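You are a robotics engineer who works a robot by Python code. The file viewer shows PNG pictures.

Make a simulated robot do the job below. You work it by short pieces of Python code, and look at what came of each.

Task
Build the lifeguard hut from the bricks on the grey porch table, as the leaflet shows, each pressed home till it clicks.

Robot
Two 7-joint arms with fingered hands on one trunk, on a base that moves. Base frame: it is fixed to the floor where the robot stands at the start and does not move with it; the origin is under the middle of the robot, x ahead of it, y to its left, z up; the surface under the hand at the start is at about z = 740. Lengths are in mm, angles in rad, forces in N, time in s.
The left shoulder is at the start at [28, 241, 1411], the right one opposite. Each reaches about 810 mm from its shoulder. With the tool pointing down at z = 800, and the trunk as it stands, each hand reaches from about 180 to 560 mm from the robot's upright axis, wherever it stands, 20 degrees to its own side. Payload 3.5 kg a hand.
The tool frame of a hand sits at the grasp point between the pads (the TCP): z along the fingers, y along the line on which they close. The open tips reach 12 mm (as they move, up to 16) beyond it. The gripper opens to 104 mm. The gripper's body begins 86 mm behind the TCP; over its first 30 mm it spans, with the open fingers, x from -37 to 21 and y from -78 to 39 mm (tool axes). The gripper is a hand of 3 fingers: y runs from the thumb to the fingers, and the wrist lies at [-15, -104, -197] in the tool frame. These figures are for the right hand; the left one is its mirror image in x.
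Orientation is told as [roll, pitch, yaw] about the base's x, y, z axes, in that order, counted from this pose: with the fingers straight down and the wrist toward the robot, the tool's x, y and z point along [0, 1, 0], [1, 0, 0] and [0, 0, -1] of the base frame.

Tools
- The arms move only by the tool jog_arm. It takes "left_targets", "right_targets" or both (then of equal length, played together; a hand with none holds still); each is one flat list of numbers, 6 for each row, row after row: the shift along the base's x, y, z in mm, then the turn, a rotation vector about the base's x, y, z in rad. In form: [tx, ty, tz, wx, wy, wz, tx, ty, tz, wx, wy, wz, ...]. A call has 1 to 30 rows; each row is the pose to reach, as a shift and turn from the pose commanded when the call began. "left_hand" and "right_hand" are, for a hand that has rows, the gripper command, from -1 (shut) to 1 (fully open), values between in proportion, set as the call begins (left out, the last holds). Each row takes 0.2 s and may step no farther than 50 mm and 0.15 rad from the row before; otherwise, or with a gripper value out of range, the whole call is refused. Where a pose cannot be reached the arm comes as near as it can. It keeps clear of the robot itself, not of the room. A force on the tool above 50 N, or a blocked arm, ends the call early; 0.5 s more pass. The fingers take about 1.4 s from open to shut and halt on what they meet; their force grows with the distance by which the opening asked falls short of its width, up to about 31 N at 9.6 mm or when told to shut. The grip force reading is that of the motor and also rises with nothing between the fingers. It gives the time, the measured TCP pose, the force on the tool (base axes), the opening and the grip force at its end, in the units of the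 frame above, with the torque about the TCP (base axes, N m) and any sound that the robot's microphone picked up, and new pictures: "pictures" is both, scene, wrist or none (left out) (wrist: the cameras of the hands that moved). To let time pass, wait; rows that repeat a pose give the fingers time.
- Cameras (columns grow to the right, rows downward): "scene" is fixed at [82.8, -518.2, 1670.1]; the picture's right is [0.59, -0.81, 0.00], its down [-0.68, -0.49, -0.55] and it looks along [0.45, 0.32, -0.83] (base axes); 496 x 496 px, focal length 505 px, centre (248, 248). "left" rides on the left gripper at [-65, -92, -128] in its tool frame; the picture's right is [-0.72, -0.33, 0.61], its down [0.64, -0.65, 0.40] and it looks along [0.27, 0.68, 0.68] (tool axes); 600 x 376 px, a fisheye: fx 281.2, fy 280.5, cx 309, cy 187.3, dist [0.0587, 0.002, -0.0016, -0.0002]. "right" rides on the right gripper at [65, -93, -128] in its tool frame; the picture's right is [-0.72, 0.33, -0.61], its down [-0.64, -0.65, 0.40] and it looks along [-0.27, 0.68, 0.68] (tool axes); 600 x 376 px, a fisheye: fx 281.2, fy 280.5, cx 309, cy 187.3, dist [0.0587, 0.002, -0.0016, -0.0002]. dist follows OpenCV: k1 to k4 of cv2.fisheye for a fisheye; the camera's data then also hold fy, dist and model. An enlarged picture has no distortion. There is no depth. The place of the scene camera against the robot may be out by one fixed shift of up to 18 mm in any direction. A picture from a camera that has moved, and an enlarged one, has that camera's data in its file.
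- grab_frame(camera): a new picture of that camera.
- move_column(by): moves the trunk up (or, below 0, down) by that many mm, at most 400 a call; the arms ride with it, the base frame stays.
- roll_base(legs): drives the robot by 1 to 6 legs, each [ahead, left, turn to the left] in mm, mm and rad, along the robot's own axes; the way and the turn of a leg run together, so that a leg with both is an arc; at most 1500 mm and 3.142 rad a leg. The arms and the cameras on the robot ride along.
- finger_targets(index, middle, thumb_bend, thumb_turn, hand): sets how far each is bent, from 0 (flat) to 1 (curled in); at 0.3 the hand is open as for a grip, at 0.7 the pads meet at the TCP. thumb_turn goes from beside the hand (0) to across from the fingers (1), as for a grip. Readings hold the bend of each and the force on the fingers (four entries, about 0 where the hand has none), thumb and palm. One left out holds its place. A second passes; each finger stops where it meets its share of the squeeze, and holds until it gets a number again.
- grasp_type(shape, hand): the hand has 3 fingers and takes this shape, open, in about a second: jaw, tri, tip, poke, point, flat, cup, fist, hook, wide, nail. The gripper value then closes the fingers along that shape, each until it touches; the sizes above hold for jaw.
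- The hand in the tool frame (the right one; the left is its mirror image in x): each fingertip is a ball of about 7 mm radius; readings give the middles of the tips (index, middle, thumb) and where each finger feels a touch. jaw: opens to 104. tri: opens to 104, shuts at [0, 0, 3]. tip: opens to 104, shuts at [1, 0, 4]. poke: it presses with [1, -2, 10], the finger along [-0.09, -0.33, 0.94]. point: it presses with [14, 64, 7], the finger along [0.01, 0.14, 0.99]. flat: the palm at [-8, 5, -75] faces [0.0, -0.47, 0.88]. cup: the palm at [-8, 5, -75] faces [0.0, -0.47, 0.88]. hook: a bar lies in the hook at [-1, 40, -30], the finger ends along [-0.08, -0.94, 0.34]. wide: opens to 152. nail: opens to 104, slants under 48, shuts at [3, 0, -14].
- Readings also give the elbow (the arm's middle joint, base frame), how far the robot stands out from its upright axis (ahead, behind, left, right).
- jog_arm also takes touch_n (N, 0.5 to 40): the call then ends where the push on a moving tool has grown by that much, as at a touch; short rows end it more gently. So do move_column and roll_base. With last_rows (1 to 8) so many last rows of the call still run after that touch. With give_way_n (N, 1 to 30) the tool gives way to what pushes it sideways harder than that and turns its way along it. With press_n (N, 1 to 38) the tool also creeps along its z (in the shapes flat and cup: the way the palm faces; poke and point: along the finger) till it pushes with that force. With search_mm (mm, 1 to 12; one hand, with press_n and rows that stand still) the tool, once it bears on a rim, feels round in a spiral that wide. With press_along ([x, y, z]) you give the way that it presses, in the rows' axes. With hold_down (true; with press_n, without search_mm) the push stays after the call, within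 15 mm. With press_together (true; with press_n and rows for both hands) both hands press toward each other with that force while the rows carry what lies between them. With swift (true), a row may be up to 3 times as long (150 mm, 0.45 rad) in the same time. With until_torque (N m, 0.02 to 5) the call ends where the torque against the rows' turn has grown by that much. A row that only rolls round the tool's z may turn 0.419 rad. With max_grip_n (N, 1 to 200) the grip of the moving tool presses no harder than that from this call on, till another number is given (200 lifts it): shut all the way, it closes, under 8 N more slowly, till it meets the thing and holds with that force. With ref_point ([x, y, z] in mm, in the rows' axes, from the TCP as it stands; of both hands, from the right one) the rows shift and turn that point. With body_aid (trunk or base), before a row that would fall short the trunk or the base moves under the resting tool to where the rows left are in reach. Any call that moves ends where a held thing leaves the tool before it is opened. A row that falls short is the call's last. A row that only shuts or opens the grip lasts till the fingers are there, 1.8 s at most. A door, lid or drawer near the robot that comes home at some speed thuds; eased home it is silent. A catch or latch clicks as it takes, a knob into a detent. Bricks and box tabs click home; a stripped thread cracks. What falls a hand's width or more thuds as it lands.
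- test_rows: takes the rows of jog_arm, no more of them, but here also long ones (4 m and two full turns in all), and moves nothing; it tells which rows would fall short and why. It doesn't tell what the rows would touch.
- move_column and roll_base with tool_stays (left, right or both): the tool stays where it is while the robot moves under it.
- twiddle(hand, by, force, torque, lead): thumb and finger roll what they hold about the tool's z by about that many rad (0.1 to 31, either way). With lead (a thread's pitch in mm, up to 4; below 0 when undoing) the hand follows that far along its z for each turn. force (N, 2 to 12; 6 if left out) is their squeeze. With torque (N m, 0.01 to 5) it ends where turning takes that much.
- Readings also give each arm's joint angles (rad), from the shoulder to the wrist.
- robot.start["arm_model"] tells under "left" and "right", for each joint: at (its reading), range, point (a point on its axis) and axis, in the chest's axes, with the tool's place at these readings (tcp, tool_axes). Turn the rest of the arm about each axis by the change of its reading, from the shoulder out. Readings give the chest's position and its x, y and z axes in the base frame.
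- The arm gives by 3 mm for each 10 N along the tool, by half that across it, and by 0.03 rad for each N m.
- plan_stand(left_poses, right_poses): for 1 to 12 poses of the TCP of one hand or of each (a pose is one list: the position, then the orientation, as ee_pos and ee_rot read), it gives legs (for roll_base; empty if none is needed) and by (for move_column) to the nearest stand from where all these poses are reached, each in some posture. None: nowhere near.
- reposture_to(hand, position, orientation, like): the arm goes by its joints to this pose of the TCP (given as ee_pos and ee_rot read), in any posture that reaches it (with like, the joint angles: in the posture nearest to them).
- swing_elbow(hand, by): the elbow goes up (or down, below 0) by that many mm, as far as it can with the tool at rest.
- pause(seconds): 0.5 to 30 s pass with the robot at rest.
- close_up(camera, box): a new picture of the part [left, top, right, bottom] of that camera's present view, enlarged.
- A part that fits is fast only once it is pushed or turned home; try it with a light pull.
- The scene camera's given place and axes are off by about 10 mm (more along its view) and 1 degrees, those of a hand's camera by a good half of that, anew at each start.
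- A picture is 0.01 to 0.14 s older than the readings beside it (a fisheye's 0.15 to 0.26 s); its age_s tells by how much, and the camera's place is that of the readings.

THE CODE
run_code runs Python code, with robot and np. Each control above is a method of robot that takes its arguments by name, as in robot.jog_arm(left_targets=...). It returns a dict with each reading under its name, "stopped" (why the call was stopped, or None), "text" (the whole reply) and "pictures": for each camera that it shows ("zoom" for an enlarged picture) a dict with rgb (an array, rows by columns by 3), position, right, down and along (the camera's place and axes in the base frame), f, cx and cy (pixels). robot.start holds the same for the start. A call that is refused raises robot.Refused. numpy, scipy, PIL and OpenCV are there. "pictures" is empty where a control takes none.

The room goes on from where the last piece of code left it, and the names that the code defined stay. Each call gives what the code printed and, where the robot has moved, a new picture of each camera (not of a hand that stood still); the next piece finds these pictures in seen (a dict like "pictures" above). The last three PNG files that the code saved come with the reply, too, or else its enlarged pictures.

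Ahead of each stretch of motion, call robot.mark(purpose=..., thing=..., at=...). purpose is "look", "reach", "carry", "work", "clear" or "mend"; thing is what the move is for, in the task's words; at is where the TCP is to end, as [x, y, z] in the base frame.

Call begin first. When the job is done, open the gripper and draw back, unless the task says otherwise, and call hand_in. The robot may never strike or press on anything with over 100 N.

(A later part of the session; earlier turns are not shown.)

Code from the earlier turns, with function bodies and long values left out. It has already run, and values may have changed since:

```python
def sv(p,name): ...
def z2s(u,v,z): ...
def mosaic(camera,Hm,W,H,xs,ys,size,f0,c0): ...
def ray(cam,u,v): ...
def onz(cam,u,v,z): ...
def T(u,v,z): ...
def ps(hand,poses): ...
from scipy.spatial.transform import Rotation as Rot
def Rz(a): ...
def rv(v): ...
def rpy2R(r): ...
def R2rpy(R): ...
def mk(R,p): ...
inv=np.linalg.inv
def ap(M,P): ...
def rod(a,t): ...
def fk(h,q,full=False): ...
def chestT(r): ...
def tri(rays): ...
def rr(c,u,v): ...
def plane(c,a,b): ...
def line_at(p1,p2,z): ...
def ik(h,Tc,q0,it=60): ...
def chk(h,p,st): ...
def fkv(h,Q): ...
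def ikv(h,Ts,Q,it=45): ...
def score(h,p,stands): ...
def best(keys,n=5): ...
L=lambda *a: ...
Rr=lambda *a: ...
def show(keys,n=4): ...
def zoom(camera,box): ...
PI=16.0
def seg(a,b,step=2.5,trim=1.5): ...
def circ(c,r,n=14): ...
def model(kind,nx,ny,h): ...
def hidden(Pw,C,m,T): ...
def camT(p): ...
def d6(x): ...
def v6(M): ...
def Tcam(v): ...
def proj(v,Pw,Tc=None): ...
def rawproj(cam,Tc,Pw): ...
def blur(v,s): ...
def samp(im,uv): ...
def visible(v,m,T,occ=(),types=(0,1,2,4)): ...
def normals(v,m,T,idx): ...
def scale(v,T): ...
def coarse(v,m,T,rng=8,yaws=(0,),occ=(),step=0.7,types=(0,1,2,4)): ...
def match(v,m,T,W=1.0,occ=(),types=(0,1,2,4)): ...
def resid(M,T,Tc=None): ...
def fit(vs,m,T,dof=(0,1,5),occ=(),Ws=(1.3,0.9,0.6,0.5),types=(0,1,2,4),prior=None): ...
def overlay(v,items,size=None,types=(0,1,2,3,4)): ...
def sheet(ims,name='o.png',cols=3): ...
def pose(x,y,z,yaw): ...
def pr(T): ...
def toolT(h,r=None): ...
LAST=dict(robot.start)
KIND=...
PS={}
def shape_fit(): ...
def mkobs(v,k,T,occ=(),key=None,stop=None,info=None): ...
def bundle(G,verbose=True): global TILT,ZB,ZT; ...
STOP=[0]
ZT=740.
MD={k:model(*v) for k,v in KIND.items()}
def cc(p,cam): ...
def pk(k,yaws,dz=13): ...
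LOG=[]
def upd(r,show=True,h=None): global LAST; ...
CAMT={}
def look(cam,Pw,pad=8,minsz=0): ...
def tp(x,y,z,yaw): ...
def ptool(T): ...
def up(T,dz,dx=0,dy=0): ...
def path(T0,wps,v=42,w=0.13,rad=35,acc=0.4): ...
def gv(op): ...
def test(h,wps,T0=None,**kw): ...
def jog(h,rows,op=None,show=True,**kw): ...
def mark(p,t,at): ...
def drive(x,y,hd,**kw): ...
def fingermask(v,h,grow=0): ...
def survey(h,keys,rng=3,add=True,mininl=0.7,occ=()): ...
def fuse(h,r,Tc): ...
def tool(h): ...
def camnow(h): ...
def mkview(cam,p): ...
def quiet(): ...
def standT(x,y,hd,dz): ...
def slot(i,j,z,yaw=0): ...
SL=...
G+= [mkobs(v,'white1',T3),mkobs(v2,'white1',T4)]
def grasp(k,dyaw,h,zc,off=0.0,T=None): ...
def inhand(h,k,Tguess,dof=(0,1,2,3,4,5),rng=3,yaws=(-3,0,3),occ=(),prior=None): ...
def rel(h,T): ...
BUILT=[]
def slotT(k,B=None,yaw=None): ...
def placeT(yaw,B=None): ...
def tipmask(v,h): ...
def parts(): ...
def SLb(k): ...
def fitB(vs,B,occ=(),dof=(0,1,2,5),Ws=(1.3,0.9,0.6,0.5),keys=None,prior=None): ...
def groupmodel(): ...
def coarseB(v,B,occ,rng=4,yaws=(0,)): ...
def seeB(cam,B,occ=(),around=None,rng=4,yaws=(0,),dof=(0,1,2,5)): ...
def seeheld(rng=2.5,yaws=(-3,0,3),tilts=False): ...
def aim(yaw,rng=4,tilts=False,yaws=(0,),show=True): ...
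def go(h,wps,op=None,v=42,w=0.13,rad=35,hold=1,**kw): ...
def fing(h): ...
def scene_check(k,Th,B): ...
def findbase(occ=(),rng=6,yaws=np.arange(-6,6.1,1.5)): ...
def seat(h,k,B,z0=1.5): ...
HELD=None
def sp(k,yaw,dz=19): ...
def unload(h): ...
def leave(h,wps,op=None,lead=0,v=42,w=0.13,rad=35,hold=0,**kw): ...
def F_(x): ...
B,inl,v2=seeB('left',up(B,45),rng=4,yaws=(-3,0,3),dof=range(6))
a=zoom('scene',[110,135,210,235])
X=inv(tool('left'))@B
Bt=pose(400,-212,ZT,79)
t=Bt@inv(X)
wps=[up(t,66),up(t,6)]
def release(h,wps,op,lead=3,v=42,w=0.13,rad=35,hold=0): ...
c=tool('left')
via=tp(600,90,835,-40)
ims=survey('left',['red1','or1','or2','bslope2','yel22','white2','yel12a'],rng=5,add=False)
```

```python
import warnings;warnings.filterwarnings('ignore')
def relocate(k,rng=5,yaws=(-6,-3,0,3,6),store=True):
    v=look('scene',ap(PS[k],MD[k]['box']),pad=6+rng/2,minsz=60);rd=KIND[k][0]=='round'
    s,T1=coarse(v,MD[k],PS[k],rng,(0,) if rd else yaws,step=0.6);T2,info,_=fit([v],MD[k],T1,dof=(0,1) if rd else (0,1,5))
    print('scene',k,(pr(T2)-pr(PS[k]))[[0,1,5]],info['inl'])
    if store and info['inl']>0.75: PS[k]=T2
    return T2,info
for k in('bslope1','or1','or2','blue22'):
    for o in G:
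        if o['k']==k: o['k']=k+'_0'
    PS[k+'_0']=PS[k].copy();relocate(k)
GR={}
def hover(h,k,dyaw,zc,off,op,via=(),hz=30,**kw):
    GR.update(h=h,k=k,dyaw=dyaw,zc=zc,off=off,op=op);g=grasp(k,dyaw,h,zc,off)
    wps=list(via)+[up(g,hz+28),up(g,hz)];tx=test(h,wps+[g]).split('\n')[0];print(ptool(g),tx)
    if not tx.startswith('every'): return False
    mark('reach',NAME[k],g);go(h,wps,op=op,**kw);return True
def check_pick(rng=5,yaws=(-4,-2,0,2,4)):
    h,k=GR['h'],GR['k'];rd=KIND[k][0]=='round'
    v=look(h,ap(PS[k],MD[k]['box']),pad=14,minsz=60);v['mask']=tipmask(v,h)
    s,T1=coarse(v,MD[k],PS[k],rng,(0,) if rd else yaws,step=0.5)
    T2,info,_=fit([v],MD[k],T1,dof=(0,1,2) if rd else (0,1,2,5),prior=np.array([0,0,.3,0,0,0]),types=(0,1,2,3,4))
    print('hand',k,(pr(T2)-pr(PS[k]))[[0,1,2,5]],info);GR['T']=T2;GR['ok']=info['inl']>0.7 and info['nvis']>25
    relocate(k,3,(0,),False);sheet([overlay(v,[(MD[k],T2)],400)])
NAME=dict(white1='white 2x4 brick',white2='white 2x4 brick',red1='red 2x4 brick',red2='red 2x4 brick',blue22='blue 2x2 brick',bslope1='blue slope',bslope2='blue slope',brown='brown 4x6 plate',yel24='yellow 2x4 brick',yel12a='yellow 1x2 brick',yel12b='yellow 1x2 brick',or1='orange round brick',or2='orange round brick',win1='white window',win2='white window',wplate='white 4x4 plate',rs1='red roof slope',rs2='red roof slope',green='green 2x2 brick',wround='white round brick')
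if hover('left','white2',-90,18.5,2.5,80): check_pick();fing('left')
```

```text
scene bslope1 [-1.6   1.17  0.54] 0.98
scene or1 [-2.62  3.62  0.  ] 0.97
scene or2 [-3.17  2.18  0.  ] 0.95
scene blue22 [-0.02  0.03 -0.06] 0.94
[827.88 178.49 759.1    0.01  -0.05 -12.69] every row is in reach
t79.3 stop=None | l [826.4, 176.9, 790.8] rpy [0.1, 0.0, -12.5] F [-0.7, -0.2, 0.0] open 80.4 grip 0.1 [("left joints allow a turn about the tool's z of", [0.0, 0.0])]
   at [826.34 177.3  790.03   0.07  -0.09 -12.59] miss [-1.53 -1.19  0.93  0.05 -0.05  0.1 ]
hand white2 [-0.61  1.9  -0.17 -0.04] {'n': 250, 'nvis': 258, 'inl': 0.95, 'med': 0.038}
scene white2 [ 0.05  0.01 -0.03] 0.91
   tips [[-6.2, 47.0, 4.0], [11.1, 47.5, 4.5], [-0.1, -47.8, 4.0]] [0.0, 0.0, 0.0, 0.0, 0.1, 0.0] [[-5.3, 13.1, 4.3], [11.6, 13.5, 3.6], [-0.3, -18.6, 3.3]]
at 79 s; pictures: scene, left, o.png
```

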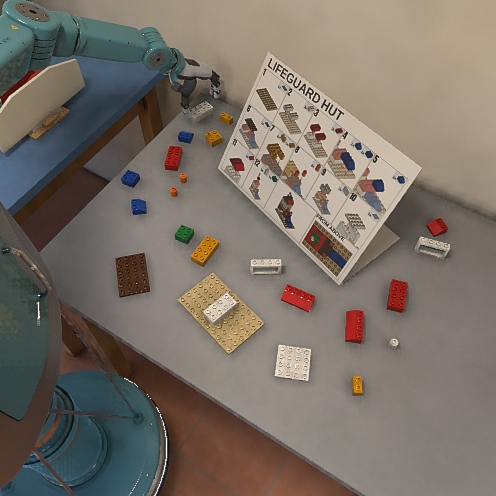

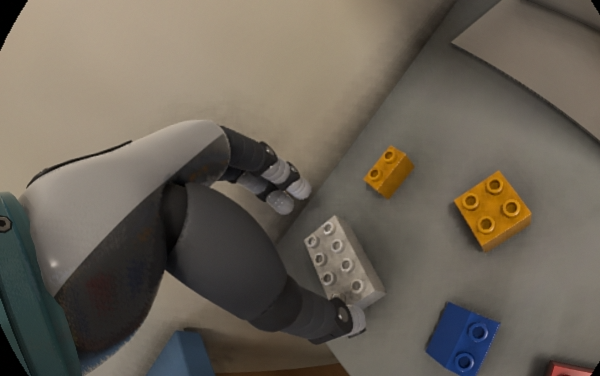

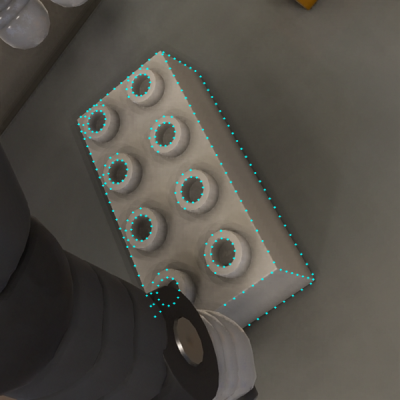

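```python
LIB6=r'''
def take(force=12,v=20):
    global HELD
    h,k=GR['h'],GR['k'];T=GR['T'];g=grasp(k,GR['dyaw'],h,GR['zc'],GR['off'],T)
    if 'tilt' in GR: g=g@GR.pop('tilt')
    go(h,[g],v=v,hold=0,touch_n=None) if False else go(h,[g],v=v,hold=0)
    jog(h,[[0]*6],op=0,max_grip_n=force);fing(h)
    HELD=dict(k=k,h=h,X=inv(tool(h))@T)
    Th,info,vv=seeheld(rng=4,yaws=(-6,-3,0,3,6));print('in hand',rel(h,Th),info);return vv,Th
LEAF=np.array([[706,29,740],[597,-379,740],[742,-418,1002],[851,-10,1002]],float)
LEAFB=np.array([[891,-20,740],[782,-428,740],[742,-418,1002],[851,-10,1002]],float)
def dquad(P,Q):
    a=Q[1]-Q[0];b=Q[3]-Q[0];s=np.clip((P-Q[0])@a/(a@a),0,1);t=np.clip((P-Q[0])@b/(b@b),0,1)
    return np.linalg.norm(P-Q[0]-s[:,None]*a-t[:,None]*b,axis=1)
def handballs(h,op):
    sx=1 if h=='right' else -1;y=op/2+7;k=0.5*y+28
    return np.array([[6*sx,y,4,7.5],[-11*sx,y,4,7.5],[0,-y,3,7.5],[8*sx,y+7,-18,10],[-12*sx,y+7,-18,10],[0,-y-8,-20,11],[10*sx,k,-50,12],[-14*sx,k,-50,12],[0,-0.6*y-27,-42,15],[-4*sx,20,-85,28],[-6*sx,-30,-90,28],[-8*sx,-50,-130,45],[-15*sx,-104,-197,55],[65*sx,-97,-133,24]])
def clear(h,wps,op,skip=(),T0=None):
    T0=tool(h) if T0 is None else T0;rows=path(T0,wps,v=12,w=.04);Bl=handballs(h,op);out={}
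    if HELD and HELD['h']==h: Bl=np.r_[Bl,np.c_[ap(HELD['X'],MD[HELD['k']]['box']),np.zeros(8)]]
    Ps=np.concatenate([ap(mk(rv(r[3:])@T0[:3,:3],T0[:3,3]+r[:3]),Bl[:,:3]) for r in rows]);R=np.tile(Bl[:,3],len(rows))
    out['leaflet']=(np.minimum(dquad(Ps,LEAF),dquad(Ps,LEAFB))-R).min()
    for k in KIND:
        if k in skip or k=='base' or (HELD and k==HELD['k']): continue
        T=PS['base']@SL[k] if k in BUILT else PS[k];q=ap(inv(T),Ps);b=MD[k]['box']
        out[k]=(np.linalg.norm(q-np.clip(q,b.min(0),b.max(0)),axis=1)-R).min()
    return {k:round(float(d),1) for k,d in sorted(out.items(),key=lambda a:a[1])[:4]}
def byaw(): return np.degrees(np.arctan2(PS['base'][1,0],PS['base'][0,0]))-90
def carry(yaw,via=(),lift=55,hz=9,over=45,**kw):
    h=HELD['h'];HELD['yaw']=yaw+byaw();t=placeT(HELD['yaw']);c=tool(h)
    wps=[up(c,lift)]+list(via)+[up(t,over),up(t,hz)]
    tx=test(h,wps+[t]).split('\n')[0];cl=clear(h,wps,LAST[h+'_opening']+5);print(ptool(t),tx,cl)
    if not tx.startswith('every') or cl.get('leaflet',99)<10: return False
    mark('carry',NAME[HELD['k']],t);go(h,wps,hold=2,rad=40,**kw);return True
'''
open('lib6.py','w').write(LIB6);exec(LIB6)
vv,Th=take()
if carry(0,via=[tp(620,130,825,-12)]):
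    fing('left');B,Th,Tt,v2=aim(HELD['yaw'],rng=5)
```

```text
t80.5 stop=None | l [827.5, 181.2, 757.1] rpy [0.1, -0.1, -12.6] F [-0.7, 0.7, -0.6] open 80.4 grip 0.0 [("left joints allow a turn about the tool's z of", [0.0, 0.0])]
   at [827.23 181.83 757.7    0.04  -0.15 -12.62] miss [-0.03  1.43 -1.23  0.01 -0.1   0.12]
t82.1 stop=None | l [827.5, 181.4, 757.2] rpy [0.2, -0.1, -12.6] F [1.0, -0.1, 0.5] open 59.2 grip 11.5 [("left joints allow a turn about the tool's z of", [0.0, 0.0])]
   tips [[-6.3, 34.1, 3.5], [11.5, 34.2, 3.8], [0.8, -38.7, 3.3]] [6.9, 3.7, 0.0, 0.1, 10.6, 0.0] [[-5.8, 29.8, 3.7], [11.1, 30.2, 4.4], [-0.2, -33.3, 3.2]]
in hand [ -1.05   1.17 -18.05   0.08  -0.14  89.74] {'n': 231, 'nvis': 233, 'inl': 0.95, 'med': 0.039}
[ 388.18 -277.79  764.64   -0.14   -0.08  -11.28] every row is in reach {'white1': 22.7, 'bslope2': 28.9, 'yel24': 33.6, 'yel12a': 33.8}
t87.2 stop=None | l [391.2, -277.3, 775.3] rpy [-0.4, 0.0, -11.6] F [0.2, 0.4, 0.5] open 56.6 grip 12.2 [("left joints allow a turn about the tool's z of", [1.745, -0.524])]
   at [ 389.88 -276.72  775.52   -0.48   -0.01  -11.56] miss [ 1.7   1.07  1.87 -0.31  0.14 -0.27]
   tips [[-6.3, 34.1, 3.5], [11.5, 34.2, 3.8], [-2.2, -37.9, 2.5]] [7.8, 3.6, 0.1, 0.0, 11.4, 0.1] [[-5.7, 30.3, 4.1], [11.1, 30.1, 4.5], [-1.2, -33.3, 3.3]]
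held 0.97 in hand [ -0.69   1.15 -18.46  -0.04   0.    90.93] 
base [ 401.68 -214.16  740.49    0.      0.     78.43] {'base': [140, 177], 'white1': [3, 8]} 
off (world) [ 0.56  1.25 10.16] deg [-0.47  0.06  0.94]
at 87 s; pictures: scene, left, o.png
```

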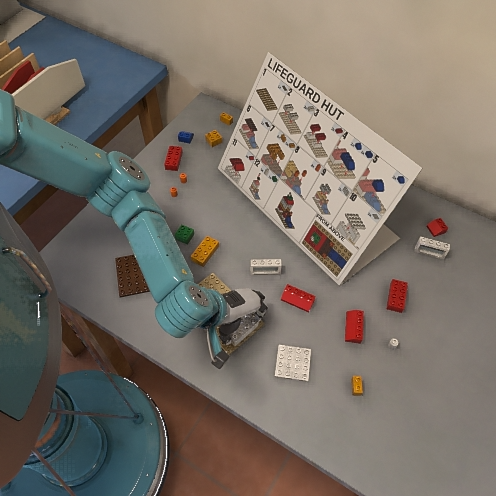

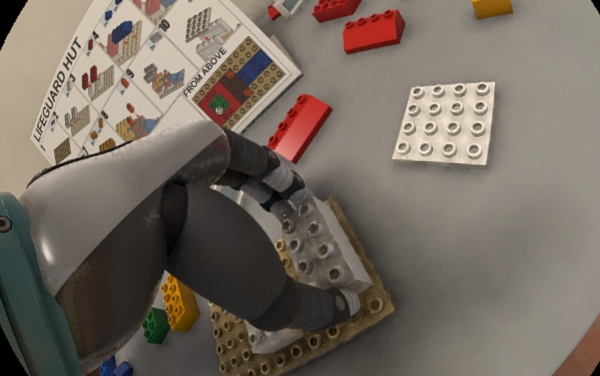

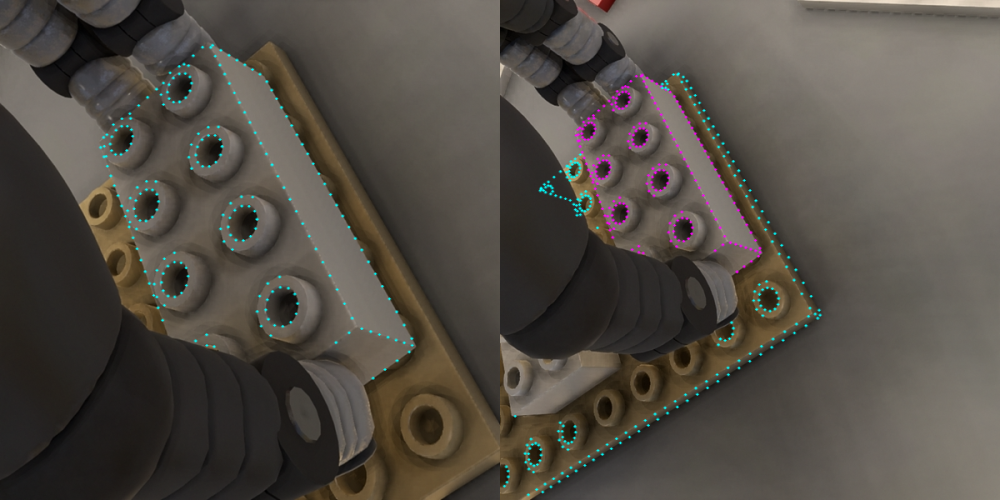

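```python
def delta(Th,Tt,hz,tilt=1.0):
    h=HELD['h'];Tc=tool(h);w=Rot.from_matrix(Tt[:3,:3]@Th[:3,:3].T).as_rotvec();w[:2]*=tilt
    if KIND[HELD['k']][0]=='round': w[2]=0
    p=Tt[:3,3]+[0,0,hz]+rv(w)@(Tc[:3,3]-Th[:3,3])
    return np.r_[p-Tc[:3,3],w]
def nudge(hz=5.5):
    global B,Th,Tt,v2
    d=delta(Th,Tt,hz);n=max(1,int(np.ceil(np.linalg.norm(d[3:])/0.06)),int(np.ceil(np.linalg.norm(d[:3])/8)))
    rows=[d*(i+1)/n for i in range(n)];jog(HELD['h'],rows+[d]*2)
    B,Th,Tt,v2=aim(HELD['yaw'],rng=3)
nudge()
```

```text
t88.0 stop=None | l [390.6, -277.8, 770.2] rpy [0.1, 0.0, -12.4] F [0.3, 0.3, -0.9] open 56.8 grip 12.0 [("left joints allow a turn about the tool's z of", [1.745, -0.524])]
held 0.96 in hand [ -0.84   1.3  -18.42  -0.05  -0.05  90.61] 
base [ 402.04 -213.72  740.52    0.      0.     78.42] {'base': [122, 166], 'white1': [7, 11]} 
off (world) [ 0.54 -0.26  5.36] deg [ 0.   -0.05 -0.23]
at 88 s; pictures: scene, left, o.png
```

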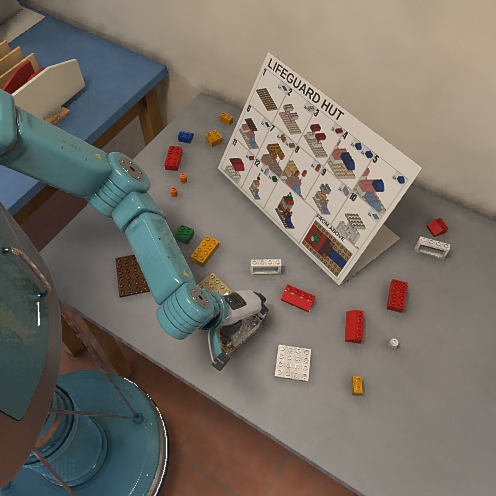

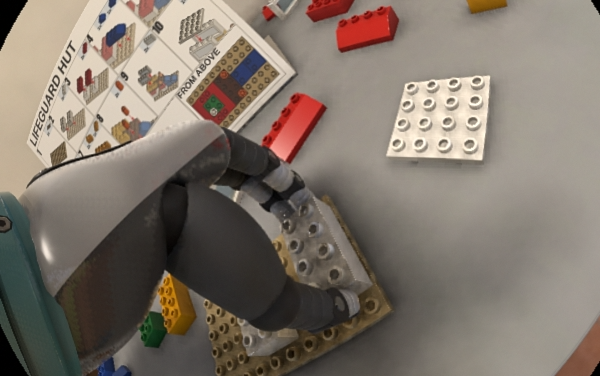

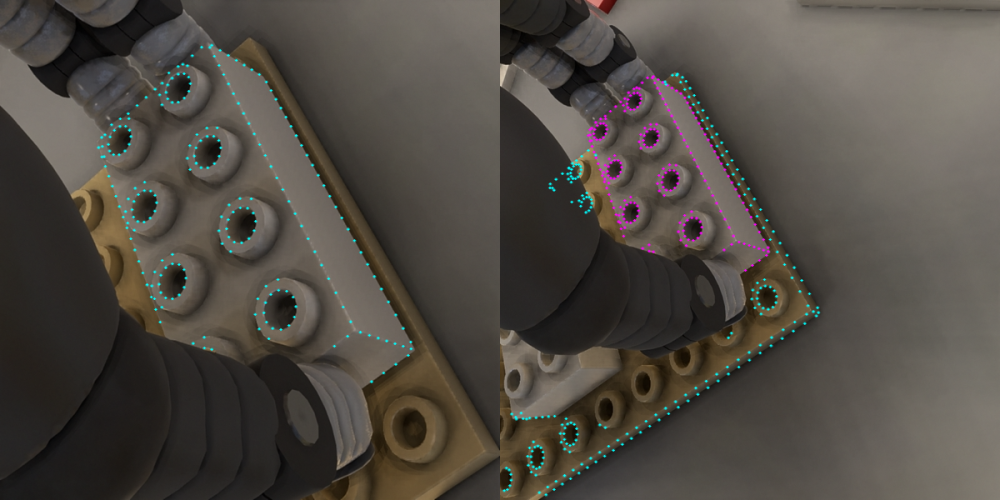

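```python
def setdown(z=1.5):
    global B,Th,Tt,v2
    h=HELD['h'];z0=Th[2,3]-Tt[2,3];rows=[delta(Th,Tt,min(z0,5.3))]*2+[delta(Th,Tt,a) for a in(3.5,z,z)]
    mark('work',NAME[HELD['k']],placeT(HELD['yaw']));jog(h,rows)
    B,Th,Tt,v2=aim(HELD['yaw'],rng=3)
setdown();fing('left')
```

```text
t89.1 stop=None | l [390.0, -278.9, 767.4] rpy [0.0, -0.2, -12.3] F [0.2, -0.5, 4.0] open 57.1 grip 12.0 [("left joints allow a turn about the tool's z of", [1.745, -0.524])]
held 0.95 in hand [ -0.9    1.95 -18.07  -0.22  -0.54  89.47] 
base [ 401.75 -213.47  739.26    0.      0.     78.46] {'base': [110, 182], 'white1': [6, 8]} 
off (world) [-0.06 -0.75  3.79] deg [ 0.34 -0.47 -1.34]
   tips [[-5.9, 33.6, 3.3], [11.5, 34.2, 3.8], [1.9, -38.8, 2.7]] [7.1, 4.4, 0.0, 0.0, 10.7, 0.0] [[-5.7, 29.5, 3.8], [11.7, 29.6, 4.5], [1.0, -32.3, 3.3]]
at 89 s; pictures: scene, o.png
```

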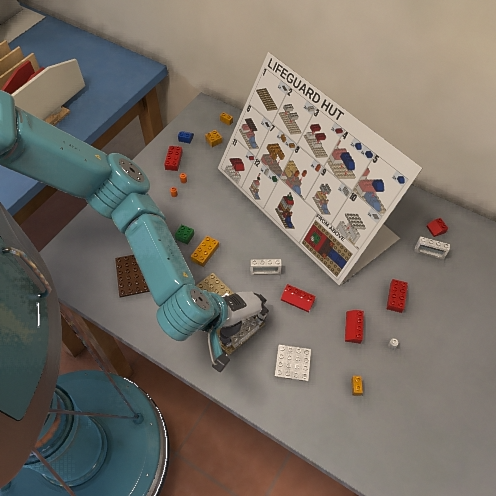

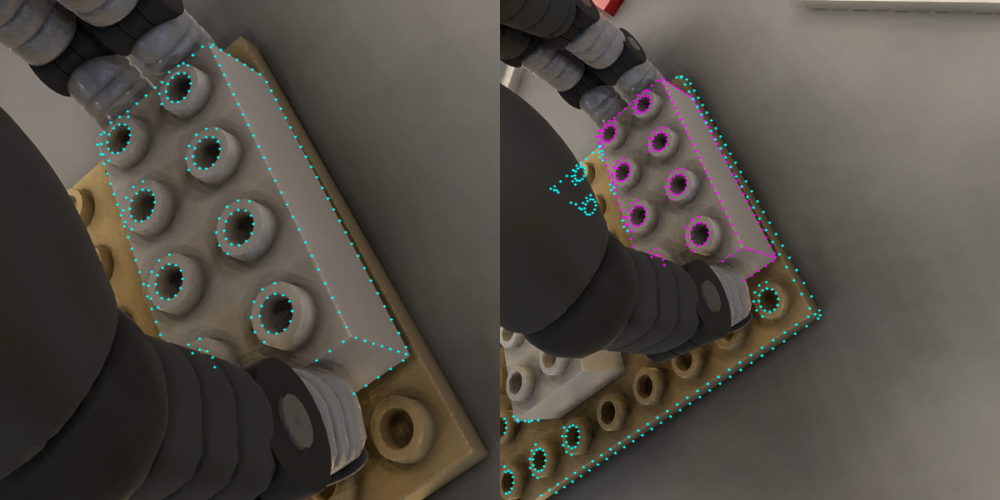

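```python
jog('left',[[0.25,1.3,0.5,0,0,0],[0.25,1.3,0.3,0,0,0],[0.25,1.3,-1,0,0,0],[0.25,1.3,-1,0,0,0]]);fing('left')
B,Th,Tt,v2=aim(HELD['yaw'],rng=3,show=False);quiet()
```

```text
t90.2 stop=None | l [390.4, -278.9, 767.0] rpy [0.1, -0.1, -12.3] F [-1.0, 1.1, 7.1] open 56.7 grip 11.8 [("left joints allow a turn about the tool's z of", [1.745, -0.524])]
   tips [[-5.9, 33.6, 3.3], [11.5, 34.2, 3.8], [0.2, -38.8, 2.9]] [7.1, 4.2, 0.1, 0.0, 11.9, 0.2] [[-6.1, 29.7, 4.3], [11.6, 29.2, 3.6], [-0.2, -33.4, 2.7]]
held 0.96 in hand [ -1.     2.18 -17.73  -0.39  -0.59  89.32] 
base [ 401.68 -213.03  739.94    0.      0.     78.39] {'base': [109, 174], 'white1': [8, 10]} 
off (world) [ 0.28 -0.54  3.29] deg [ 0.53 -0.61 -1.38]
at 90 s; pictures: scene, o.png
```

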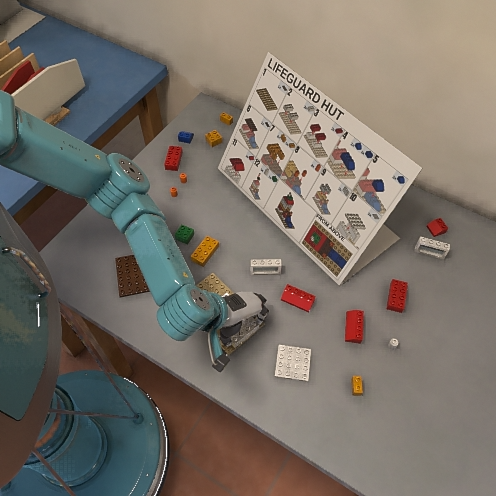

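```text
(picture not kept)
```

```python
d=np.array([0,0.8,0,0,0,np.radians(2.5)])
jog('left',[d*0.5,d,d,d]);fing('left')
B,Th,Tt,v2=aim(HELD['yaw'],rng=3,yaws=(-1,0,1,2))
```

```text
t91.1 stop=None | l [390.9, -278.3, 766.6] rpy [0.2, -0.1, -9.9] F [0.3, -1.4, 5.9] open 56.7 grip 12.3 [("left joints allow a turn about the tool's z of", [1.745, -0.524])]
   tips [[-5.9, 33.6, 3.3], [11.5, 34.2, 3.8], [0.9, -39.2, 3.1]] [7.0, 4.8, 0.0, 0.1, 11.8, 0.1] [[-5.7, 30.2, 4.8], [10.9, 29.6, 3.0], [0.5, -34.0, 3.5]]
held 0.96 in hand [ -1.16   1.84 -17.58  -0.3   -0.07  88.1 ] 
base [ 401.91 -214.02  739.83    0.      0.     78.18] {'base': [110, 159]} 
off (world) [0.28 0.09 2.97] deg [ 0.12 -0.34  0.01]
at 91 s; pictures: scene, o.png
```

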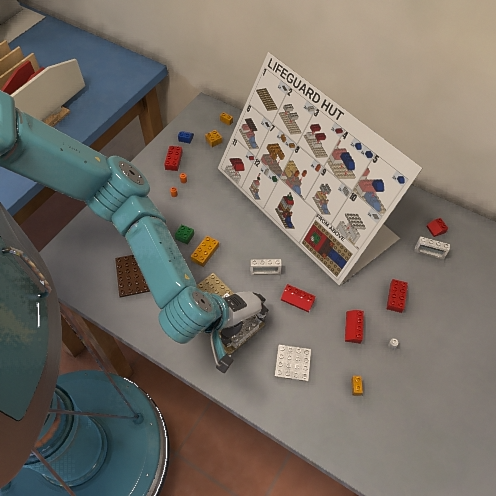

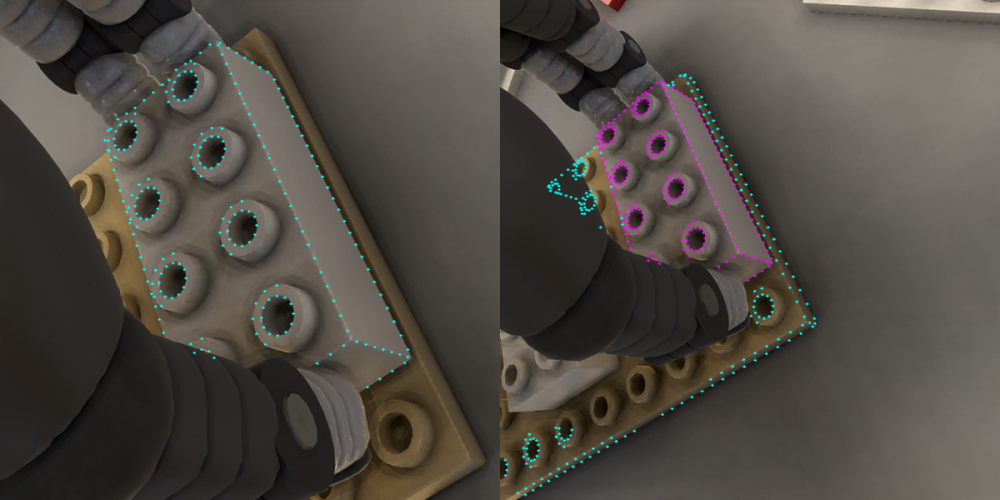

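```python
def press(n=30,grip=20,rows=5,d=None):
    global B,Th,Tt,v2
    h=HELD['h'];r=jog(h,[[0]*6 if d is None else d]*rows,op=0,max_grip_n=grip,press_n=n,press_along=[0,0,-1]);fing(h)
    return 'click' in str(r.get('heard'))
ok=press(30,20);print(ok)
def seeheld_z():
    h,k=HELD['h'],HELD['k'];best=None;X0=HELD['X'].copy()
    for dz in(0,2,4,6):
        HELD['X']=X0@pose(0,0,dz,0);T2,info,v=seeheld()
        if best is None or info['inl']>best[1]['inl']: best=(T2,info,v)
        if info['inl']>0.88: break
    HELD['X']=inv(tool(h))@best[0]
seeheld_z();B,Th,Tt,v2=aim(HELD['yaw'],rng=3,yaws=(-1,0,1))
```

```text
t92.3 stop=None | l [389.8, -280.5, 761.9] rpy [-0.2, -0.4, -9.8] F [-0.3, 1.7, 27.6] open 54.3 grip 20.2 [("left joints allow a turn about the tool's z of", [1.745, -1.047])]
   tips [[-5.0, 32.9, 3.0], [10.9, 34.0, 3.2], [2.0, -37.8, 1.9]] [16.0, 8.3, 0.0, 0.0, 21.2, 0.0] [[-5.8, 30.4, 6.0], [12.1, 29.9, 4.0], [1.9, -34.1, 1.8]]
False
held 0.96 in hand [ -1.22   3.55 -15.26  -0.01  -3.07  87.96] 
base [ 401.44 -214.01  739.78    0.      0.     78.33] {'base': [106, 169], 'white1': [4, 7]} 
off (world) [0.42 0.37 0.37] deg [ 2.68 -1.   -0.08]
at 92 s; pictures: scene, left, o.png
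```

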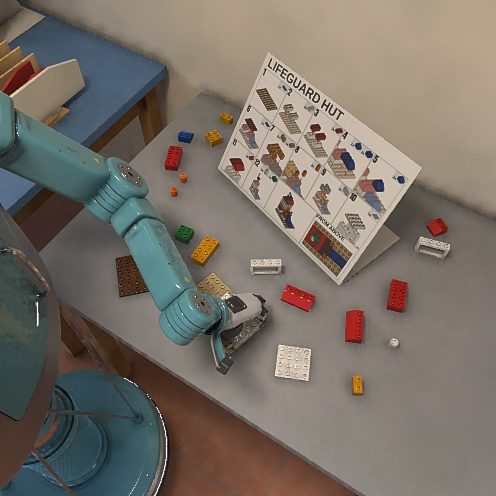

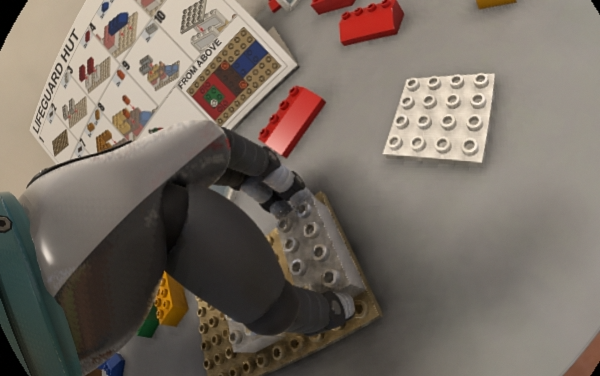

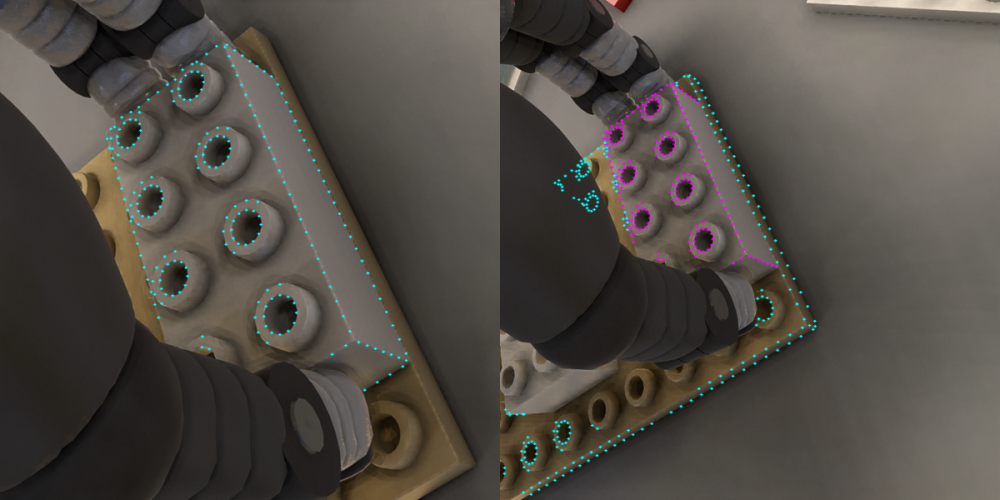

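```python
Bi=PS['base'][:3,0];Bj=PS['base'][:3,1]
d=np.r_[Bi*2.8,Bj*np.radians(3)]
h='left';r=jog(h,[d*0.5,d,d,d,d],op=0,max_grip_n=22,press_n=34,press_along=[0,0,-1]);fing(h)
seeheld_z();B,Th,Tt,v2=aim(HELD['yaw'],rng=3,yaws=(-1,0,1),tilts=True)
```

```text
t93.5 stop=None | l [390.7, -278.9, 761.6] rpy [-3.5, -0.1, -9.9] F [0.7, 0.8, 35.0] open 54.5 grip 22.1 [("left joints allow a turn about the tool's z of", [1.745, -1.222]), ('heard', 'click')]
   tips [[-5.6, 32.0, 4.1], [10.9, 32.9, 3.0], [0.6, -38.6, 2.1]] [16.5, 13.6, 0.0, 0.0, 28.4, 0.0] [[-6.4, 29.7, 5.5], [11.8, 30.3, 4.9], [0.5, -36.4, 4.0]]
held 0.96 in hand [ -2.77   2.75 -14.39   0.27  -4.35  88.09] 
base [ 401.58 -213.86  740.17    0.      0.     78.17] {'base': [109, 170], 'white1': [7, 7]} 
off (world) [-0.1   0.16 -0.04] deg [ 0.73 -0.09  0.1 ]
at 94 s; pictures: scene, left, o.png
```

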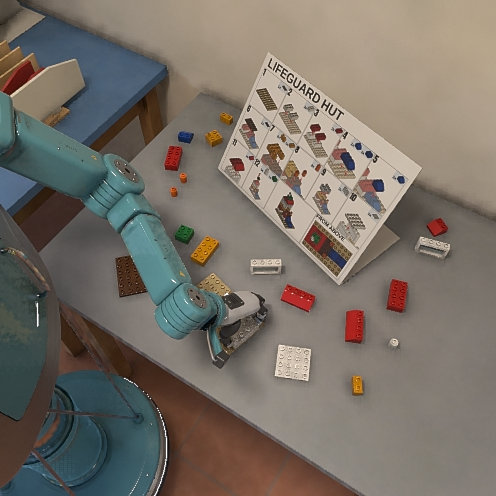

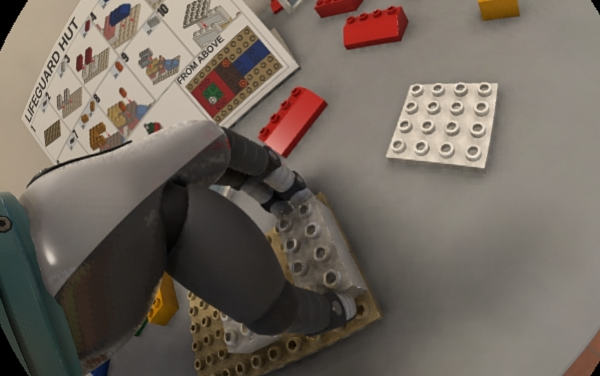

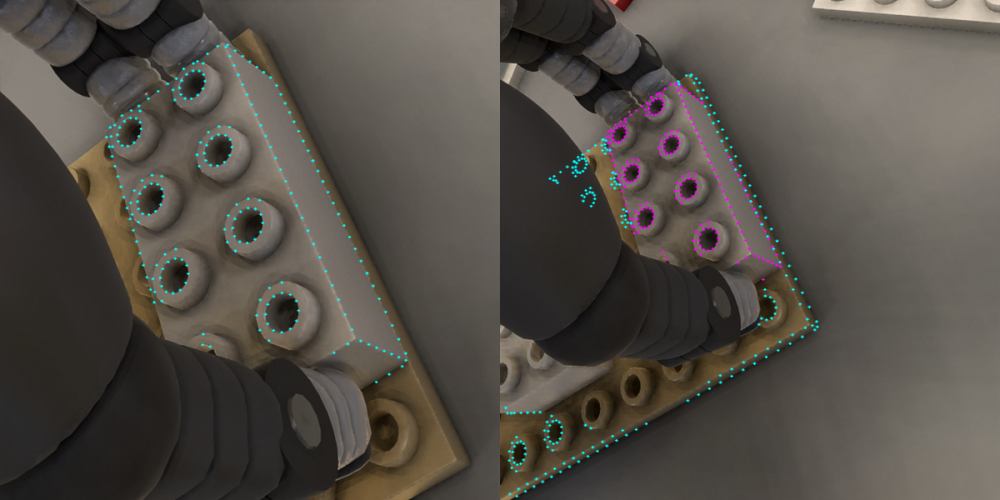

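```python
def letgo(op):
    """the part is home: take the push off, then open"""
    global HELD
    h,k=HELD['h'],HELD['k'];u=unload(h);mark('clear',NAME[k],up(tool(h),40));jog(h,[u*0.9],max_grip_n=12);BUILT.append(k);HELD=None
def hover(h,k,dyaw,zc,off,op,via=(),hz=30,lift=None,lead=0,op0=None,**kw):
    GR.update(h=h,k=k,dyaw=dyaw,zc=zc,off=off,op=op);g=grasp(k,dyaw,h,zc,off);c=tool(h)
    if 'tilt' in GR: g=g@GR['tilt']
    wps=([up(c,lift)] if lift else [])+list(via)+[up(g,hz+28),up(g,hz)];tx=test(h,wps+[g]).split('\n')[0];cl=clear(h,wps,op,skip=BUILT[-1:]);print(ptool(g),tx,cl)
    if not tx.startswith('every') or cl.get('leaflet',99)<8: return False
    rows=path(c,wps,rad=35);rows=np.r_[np.zeros((lead,6)),rows,rows[-1:]];assert len(rows)<=30
    mark('reach',NAME[k],g);jog(h,rows,op);print('   miss',np.round(tool(h)[:3,3]-wps[-1][:3,3],2));return True
def openup(h,op,lift,lead=2):
    """open where the hand is, then rise clear"""
    c=tool(h);rows=np.r_[np.zeros((lead,6)),path(c,[up(c,lift)],v=25,acc=0.5)];jog(h,rows,op)
def verify():
    vv=findbase(rng=4,yaws=(-2,-1,0,1,2));Ts,vs=seat('scene',BUILT[-1],PS['base']);return overlay(vv,[(MD[q],PS['base']@SLb(q)) for q in parts()])
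letgo(76);openup('left',76,32)
if hover('left','red1',0,18.5,0.5,52,lift=30): im=verify();check_pick()
```

```text
t94.2 stop=None | l [391.1, -277.8, 763.0] rpy [-3.2, 0.1, -10.0] F [0.3, -3.6, 15.0] open 55.3 grip 11.9 [("left joints allow a turn about the tool's z of", [1.745, -0.873])]
t96.9 stop=None | l [389.7, -273.7, 787.2] rpy [-3.0, 0.2, -10.0] F [0.0, 0.3, 0.0] open 73.7 grip 0.0 [("left joints allow a turn about the tool's z of", [1.745, -0.524])]
[661.42 131.62 758.94   0.05  -0.03 -61.2 ] every row is in reach {'red1': 19.8, 'white1': 30.9, 'win1': 35.9, 'or1': 41.6}
t101.0 stop=None | l [661.7, 132.4, 787.1] rpy [0.5, 0.0, -61.0] F [-0.3, 0.5, -0.2] open 52.0 grip 0.1 [("left joints allow a turn about the tool's z of", [5.061, -3.142])]
   miss [-0.25  0.66 -1.44]
scene base [ 400.15 -214.45  740.19    0.      0.     78.73] {'base': [856, 914], 'white1': [227, 239], 'white2': [223, 239]}
seat white2 scene [ 0.   -0.    0.16 -0.15 -0.71  0.  ] 0.99
hand red1 [-1.12  2.07 -0.12 -0.01] {'n': 226, 'nvis': 226, 'inl': 0.98, 'med': 0.042}
scene red1 [0.01 0.01 0.01] 0.96
at 101 s; pictures: scene, left, o.png
```

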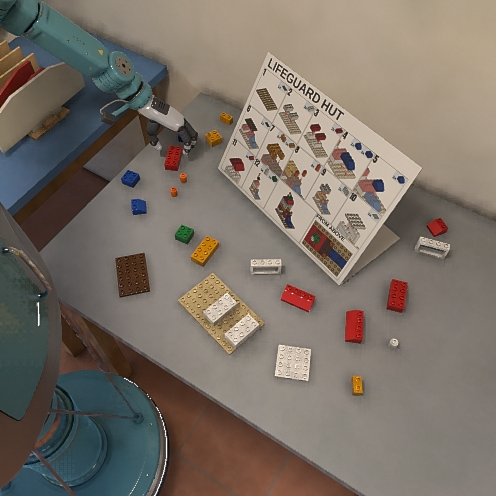

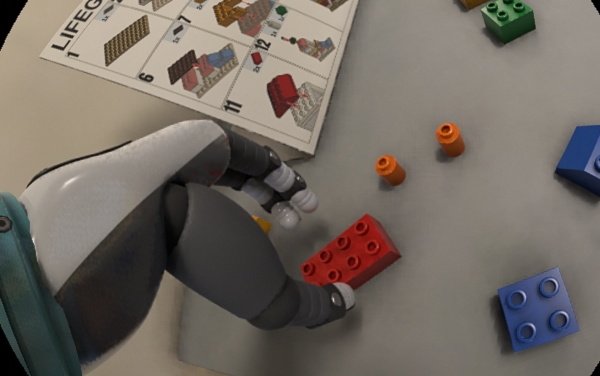

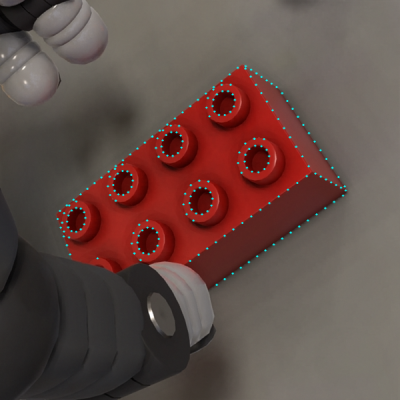

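```python
def unload(h):
    F=np.array(LAST.get(h+'_mean force',LAST[h+'_wrist_force']));return np.r_[F*[.15,.15,.44],0,0,0]
def upd(r,show=True,h=None):
    global LAST
    LAST={**{k:v for k,v in LAST.items() if 'mean force' not in k and 'touch' not in k and k!='heard'},**{k:v for k,v in r.items() if k!='pictures'}};STOP[0]+=1;LOG.append({k:v for k,v in r.items() if k!='pictures'});CAMT.clear()
    if show:
        known=('clock','left','right','trunk travel','robot x','stands out','chest ','text','stopped','pictures')
        ex=[k if v is None else (k,v) for k,v in r.items() if not k.startswith(known)]
        s='t%.1f'%r.get('clock',0)+(' STOP=%s'%r['stopped'] if r.get('stopped') else '')
        for a in([h] if h else('left','right')):
            if a+'_ee_pos' in r: s+=' | %s %s %s F%s o%s g%s'%(a[0],r[a+'_ee_pos'],np.round(np.degrees(r[a+'_ee_rot']),1).tolist(),r[a+'_wrist_force'],r[a+'_opening'],r[a+'_finger_force'])
        print(s,ex if ex else '')
    return r
vv,Th=take()
if carry(-90,hz=8):
    fing('left');B,Th,Tt,v2=aim(HELD['yaw'],rng=5)
```

```text
t102.1 | l [661.1, 133.7, 758.6] [0.0, -0.1, -61.0] F[0.0, -0.2, 0.0] o52.0 g0.2 
   at [659.95 133.93 758.66  -0.1   -0.08 -60.96] miss [-0.34  0.24 -0.15 -0.12  0.11  0.25]
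t103.6 | l [661.0, 133.5, 758.6] [0.0, -0.1, -61.0] F[-0.1, -0.7, 0.7] o28.1 g11.8 
   tips [[-6.7, 17.2, 4.1], [11.5, 18.0, 4.0], [0.5, -24.0, 3.1]] [4.3, 2.1, 0.0, 0.1, 6.3, 0.0] [[-5.9, 13.0, 4.2], [11.6, 13.9, 4.0], [-0.9, -18.1, 2.3]]
in hand [ -3.88   0.52 -18.9    0.31  -0.     0.57] {'n': 174, 'nvis': 177, 'inl': 0.95, 'med': 0.036}
[ 398.95 -218.16  784.69   -0.31   -0.   -101.84] every row is in reach {'white1': 3.8, 'white2': 20.4, 'or1': 30.5, 'bslope2': 33.6}
t108.8 | l [399.5, -217.9, 791.0] [-0.3, -0.2, -102.2] F[-0.7, -0.7, 0.0] o27.4 g12.0 
   at [ 398.81 -217.94  791.49   -0.32   -0.2  -102.1 ] miss [-0.13  0.23 -1.2  -0.19  0.05 -0.26]
   tips [[-6.7, 17.2, 4.1], [11.5, 18.0, 4.0], [0.3, -23.5, 3.0]] [7.2, 3.9, 0.0, 0.0, 11.1, 0.0] [[-6.3, 14.1, 4.1], [10.7, 12.3, 3.7], [-0.1, -17.4, 3.3]]
held 0.96 in hand [ -1.99   1.02 -18.6    0.1    0.17   0.17] 
base [ 400.59 -213.32  740.39    0.      0.     78.8 ] {'base': [587, 619], 'white1': [37, 42], 'white2': [134, 223]} 
off (world) [-0.49 -2.93  6.88] deg [ 0.02  0.23 -0.73]
at 109 s; pictures: scene, left, o.png
```

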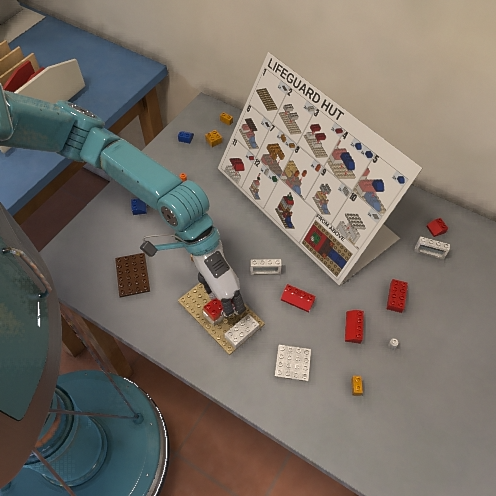

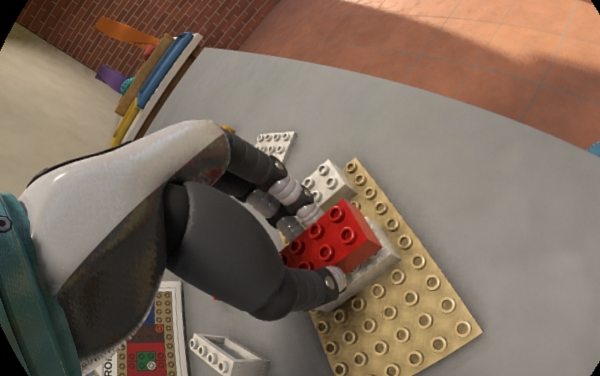

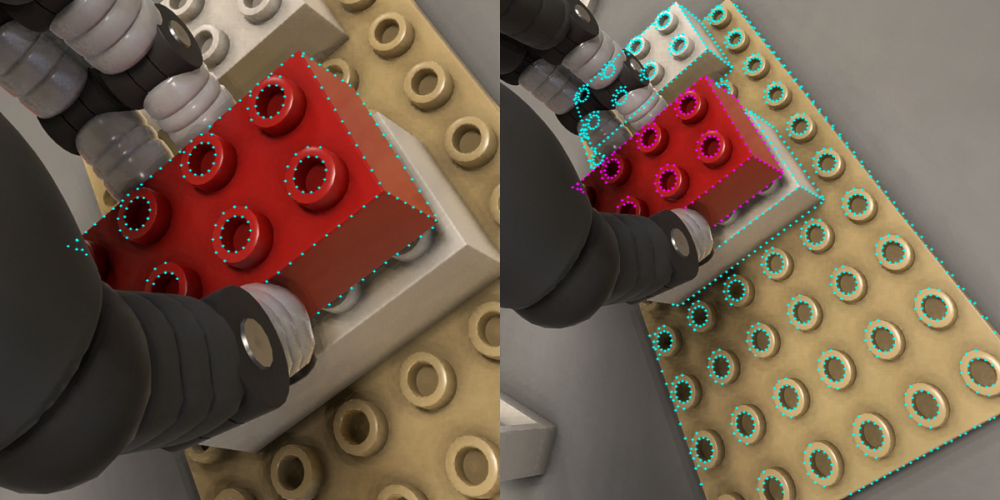

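```python
nudge(5.0)
```

```text
t109.6 | l [399.6, -215.9, 789.9] [-0.1, 0.1, -101.4] F[1.3, 0.1, -0.2] o25.5 g12.3 
held 0.97 in hand [ -2.19   1.15 -18.71   0.94   0.3    0.66] 
base [ 399.69 -213.6   740.46    0.      0.     78.69] {'base': [574, 613], 'white1': [37, 39], 'white2': [136, 225]} 
off (world) [1.3  0.06 5.21] deg [ 0.17 -0.8   0.59]
at 110 s; pictures: scene, o.png
```

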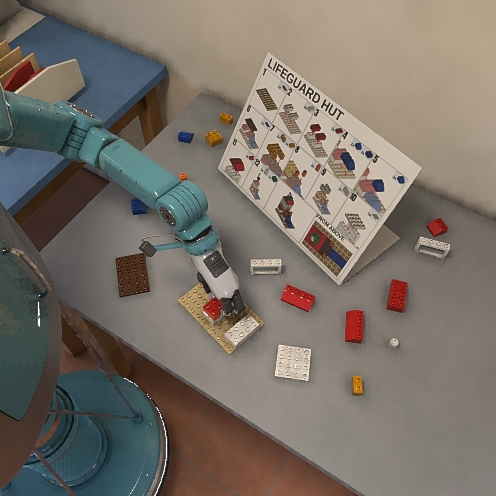

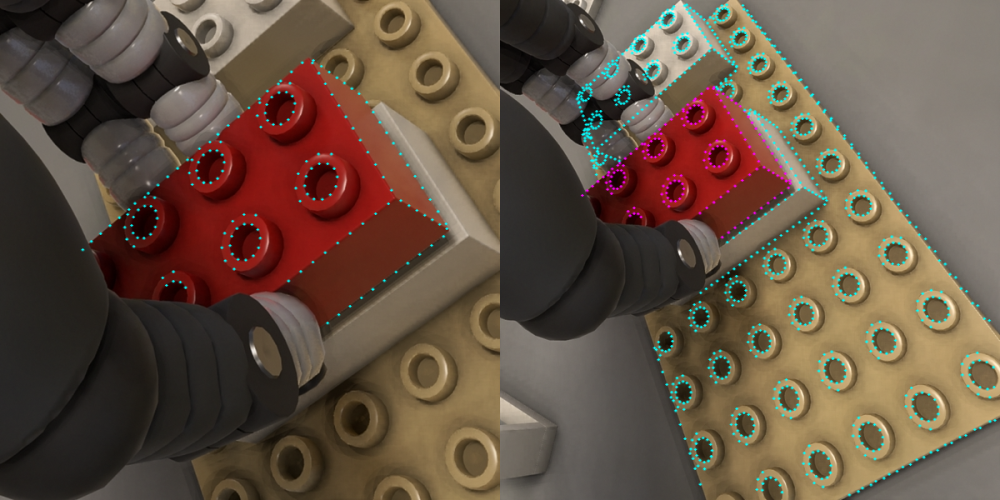

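```python
def err():
    k=HELD['k'];m=MD[k];st=np.array([((i-(m['nx']-1)/2)*PI,(j-(m['ny']-1)/2)*PI,0) for i in range(m['nx']) for j in range(m['ny'])])
    e=ap(Th,st)-ap(Tt,st);return np.linalg.norm(e[:,:2],axis=1).max(),e[:,2].min(),e[:,2].max()
def setdown(z=2.0,show=True):
    global B,Th,Tt,v2
    h=HELD['h'];z0=Th[2,3]-Tt[2,3];d=delta(Th,Tt,min(z0,6.0));n=max(1,int(np.ceil(np.linalg.norm(d[3:])/0.06)))
    rows=[d*(i+1)/n for i in range(n)]+[delta(Th,Tt,a) for a in(min(z0,5.2),3.5,z,z)]
    mark('work',NAME[HELD['k']],placeT(HELD['yaw']));jog(h,rows)
    B,Th,Tt,v2=aim(HELD['yaw'],rng=3,show=show);print('worst stud, lowest, highest',np.round(err(),2))
def slide(gain=1.5,dz=0.0,show=True):
    global B,Th,Tt,v2
    h=HELD['h'];d=delta(Th,Tt,Th[2,3]-Tt[2,3],tilt=0.0)*gain;d[2]=dz
    jog(h,[d+[0,0,0.4,0,0,0],d,d]);B,Th,Tt,v2=aim(HELD['yaw'],rng=3,yaws=(-1,0,1),show=show);print('worst stud, lowest, highest',np.round(err(),2))
setdown(show=False);quiet()
```

```text
t110.7 | l [400.2, -214.9, 788.2] [-0.5, -0.5, -101.8] F[-0.3, -0.3, 3.4] o25.2 g12.2 
held 0.97 in hand [ -2.19   0.91 -18.78   0.5    0.58   1.6 ] 
base [ 400.25 -213.01  739.96    0.      0.     78.73] {'base': [571, 609], 'white1': [34, 39], 'white2': [134, 228]} 
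off (world) [ 0.56 -0.9   3.77] deg [0.12 0.05 0.99]
worst stud, lowest, highest [1.47 3.72 3.82]
at 111 s; pictures: scene, o.png
```

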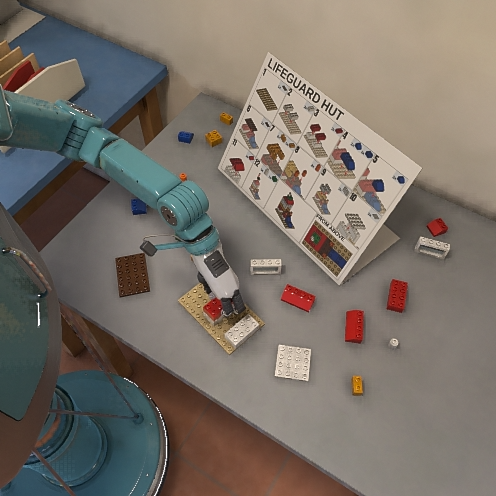

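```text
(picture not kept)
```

```python
slide(1.7,show=False);quiet()
```

```text
t111.5 | l [399.6, -214.1, 788.2] [-0.7, -0.3, -103.5] F[0.3, 0.5, 0.6] o25.3 g11.6 
held 0.96 in hand [ -2.18   1.11 -18.97   1.18   0.33   2.08] 
base [ 400.07 -212.01  740.44    0.      0.     78.54] {'base': [571, 603], 'white1': [31, 38], 'white2': [140, 227]} 
off (world) [ 0.12 -0.09  3.23] deg [ 0.02 -0.37  0.08]
worst stud, lowest, highest [0.18 3.07 3.39]
at 112 s; pictures: scene, o.png
```

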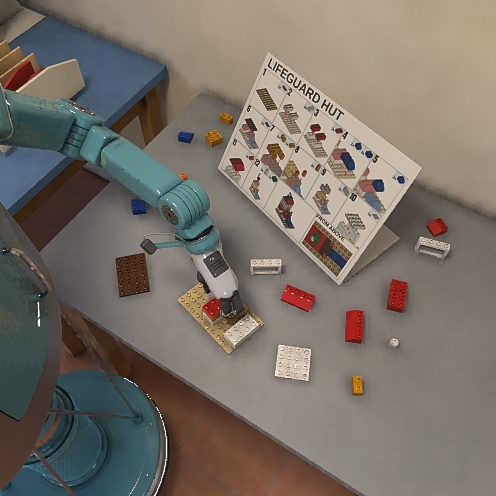

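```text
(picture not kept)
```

```python
def press(n=35,grip=21,rows=5,d=None,look_=True):
    global B,Th,Tt,v2
    h=HELD['h'];d=np.zeros(6) if d is None else np.array(d,float)
    r=jog(h,[d*0.5]+[d]*(rows-1),op=0,max_grip_n=grip,press_n=n,press_along=[0,0,-1]);fing(h)
    ok='click' in str(r.get('heard'))
    if look_: seeheld_z();B,Th,Tt,v2=aim(HELD['yaw'],rng=3,yaws=(-1,0,1),tilts=not ok,show=not ok);print('worst stud, lowest, highest',np.round(err(),2))
    return ok
ok=press();
if ok: quiet()
```

```text
t112.9 | l [399.4, -216.6, 781.6] [-0.5, -0.9, -103.1] F[-0.4, 5.2, 29.9] o25.0 g21.3 [('heard', 'click')]
   tips [[-7.0, 15.5, 2.7], [11.7, 16.0, 3.1], [-1.0, -24.7, 3.4]] [14.2, 7.1, 0.0, 0.0, 26.5, 0.0] [[-7.5, 12.3, 3.1], [10.2, 11.0, 3.2], [-0.9, -19.4, 2.3]]
held 0.95 in hand [ -4.21   0.37 -15.77   0.7    0.71   1.67] 
base [ 399.84 -211.98  740.55    0.      0.     78.51] {'base': [558, 594], 'white1': [35, 36], 'white2': [133, 226]} 
off (world) [ 0.11 -0.18 -0.44] deg [-0.22 -0.12 -0.01]
worst stud, lowest, highest [ 0.22 -0.53 -0.34]
at 113 s; pictures: scene, left, o.png
```

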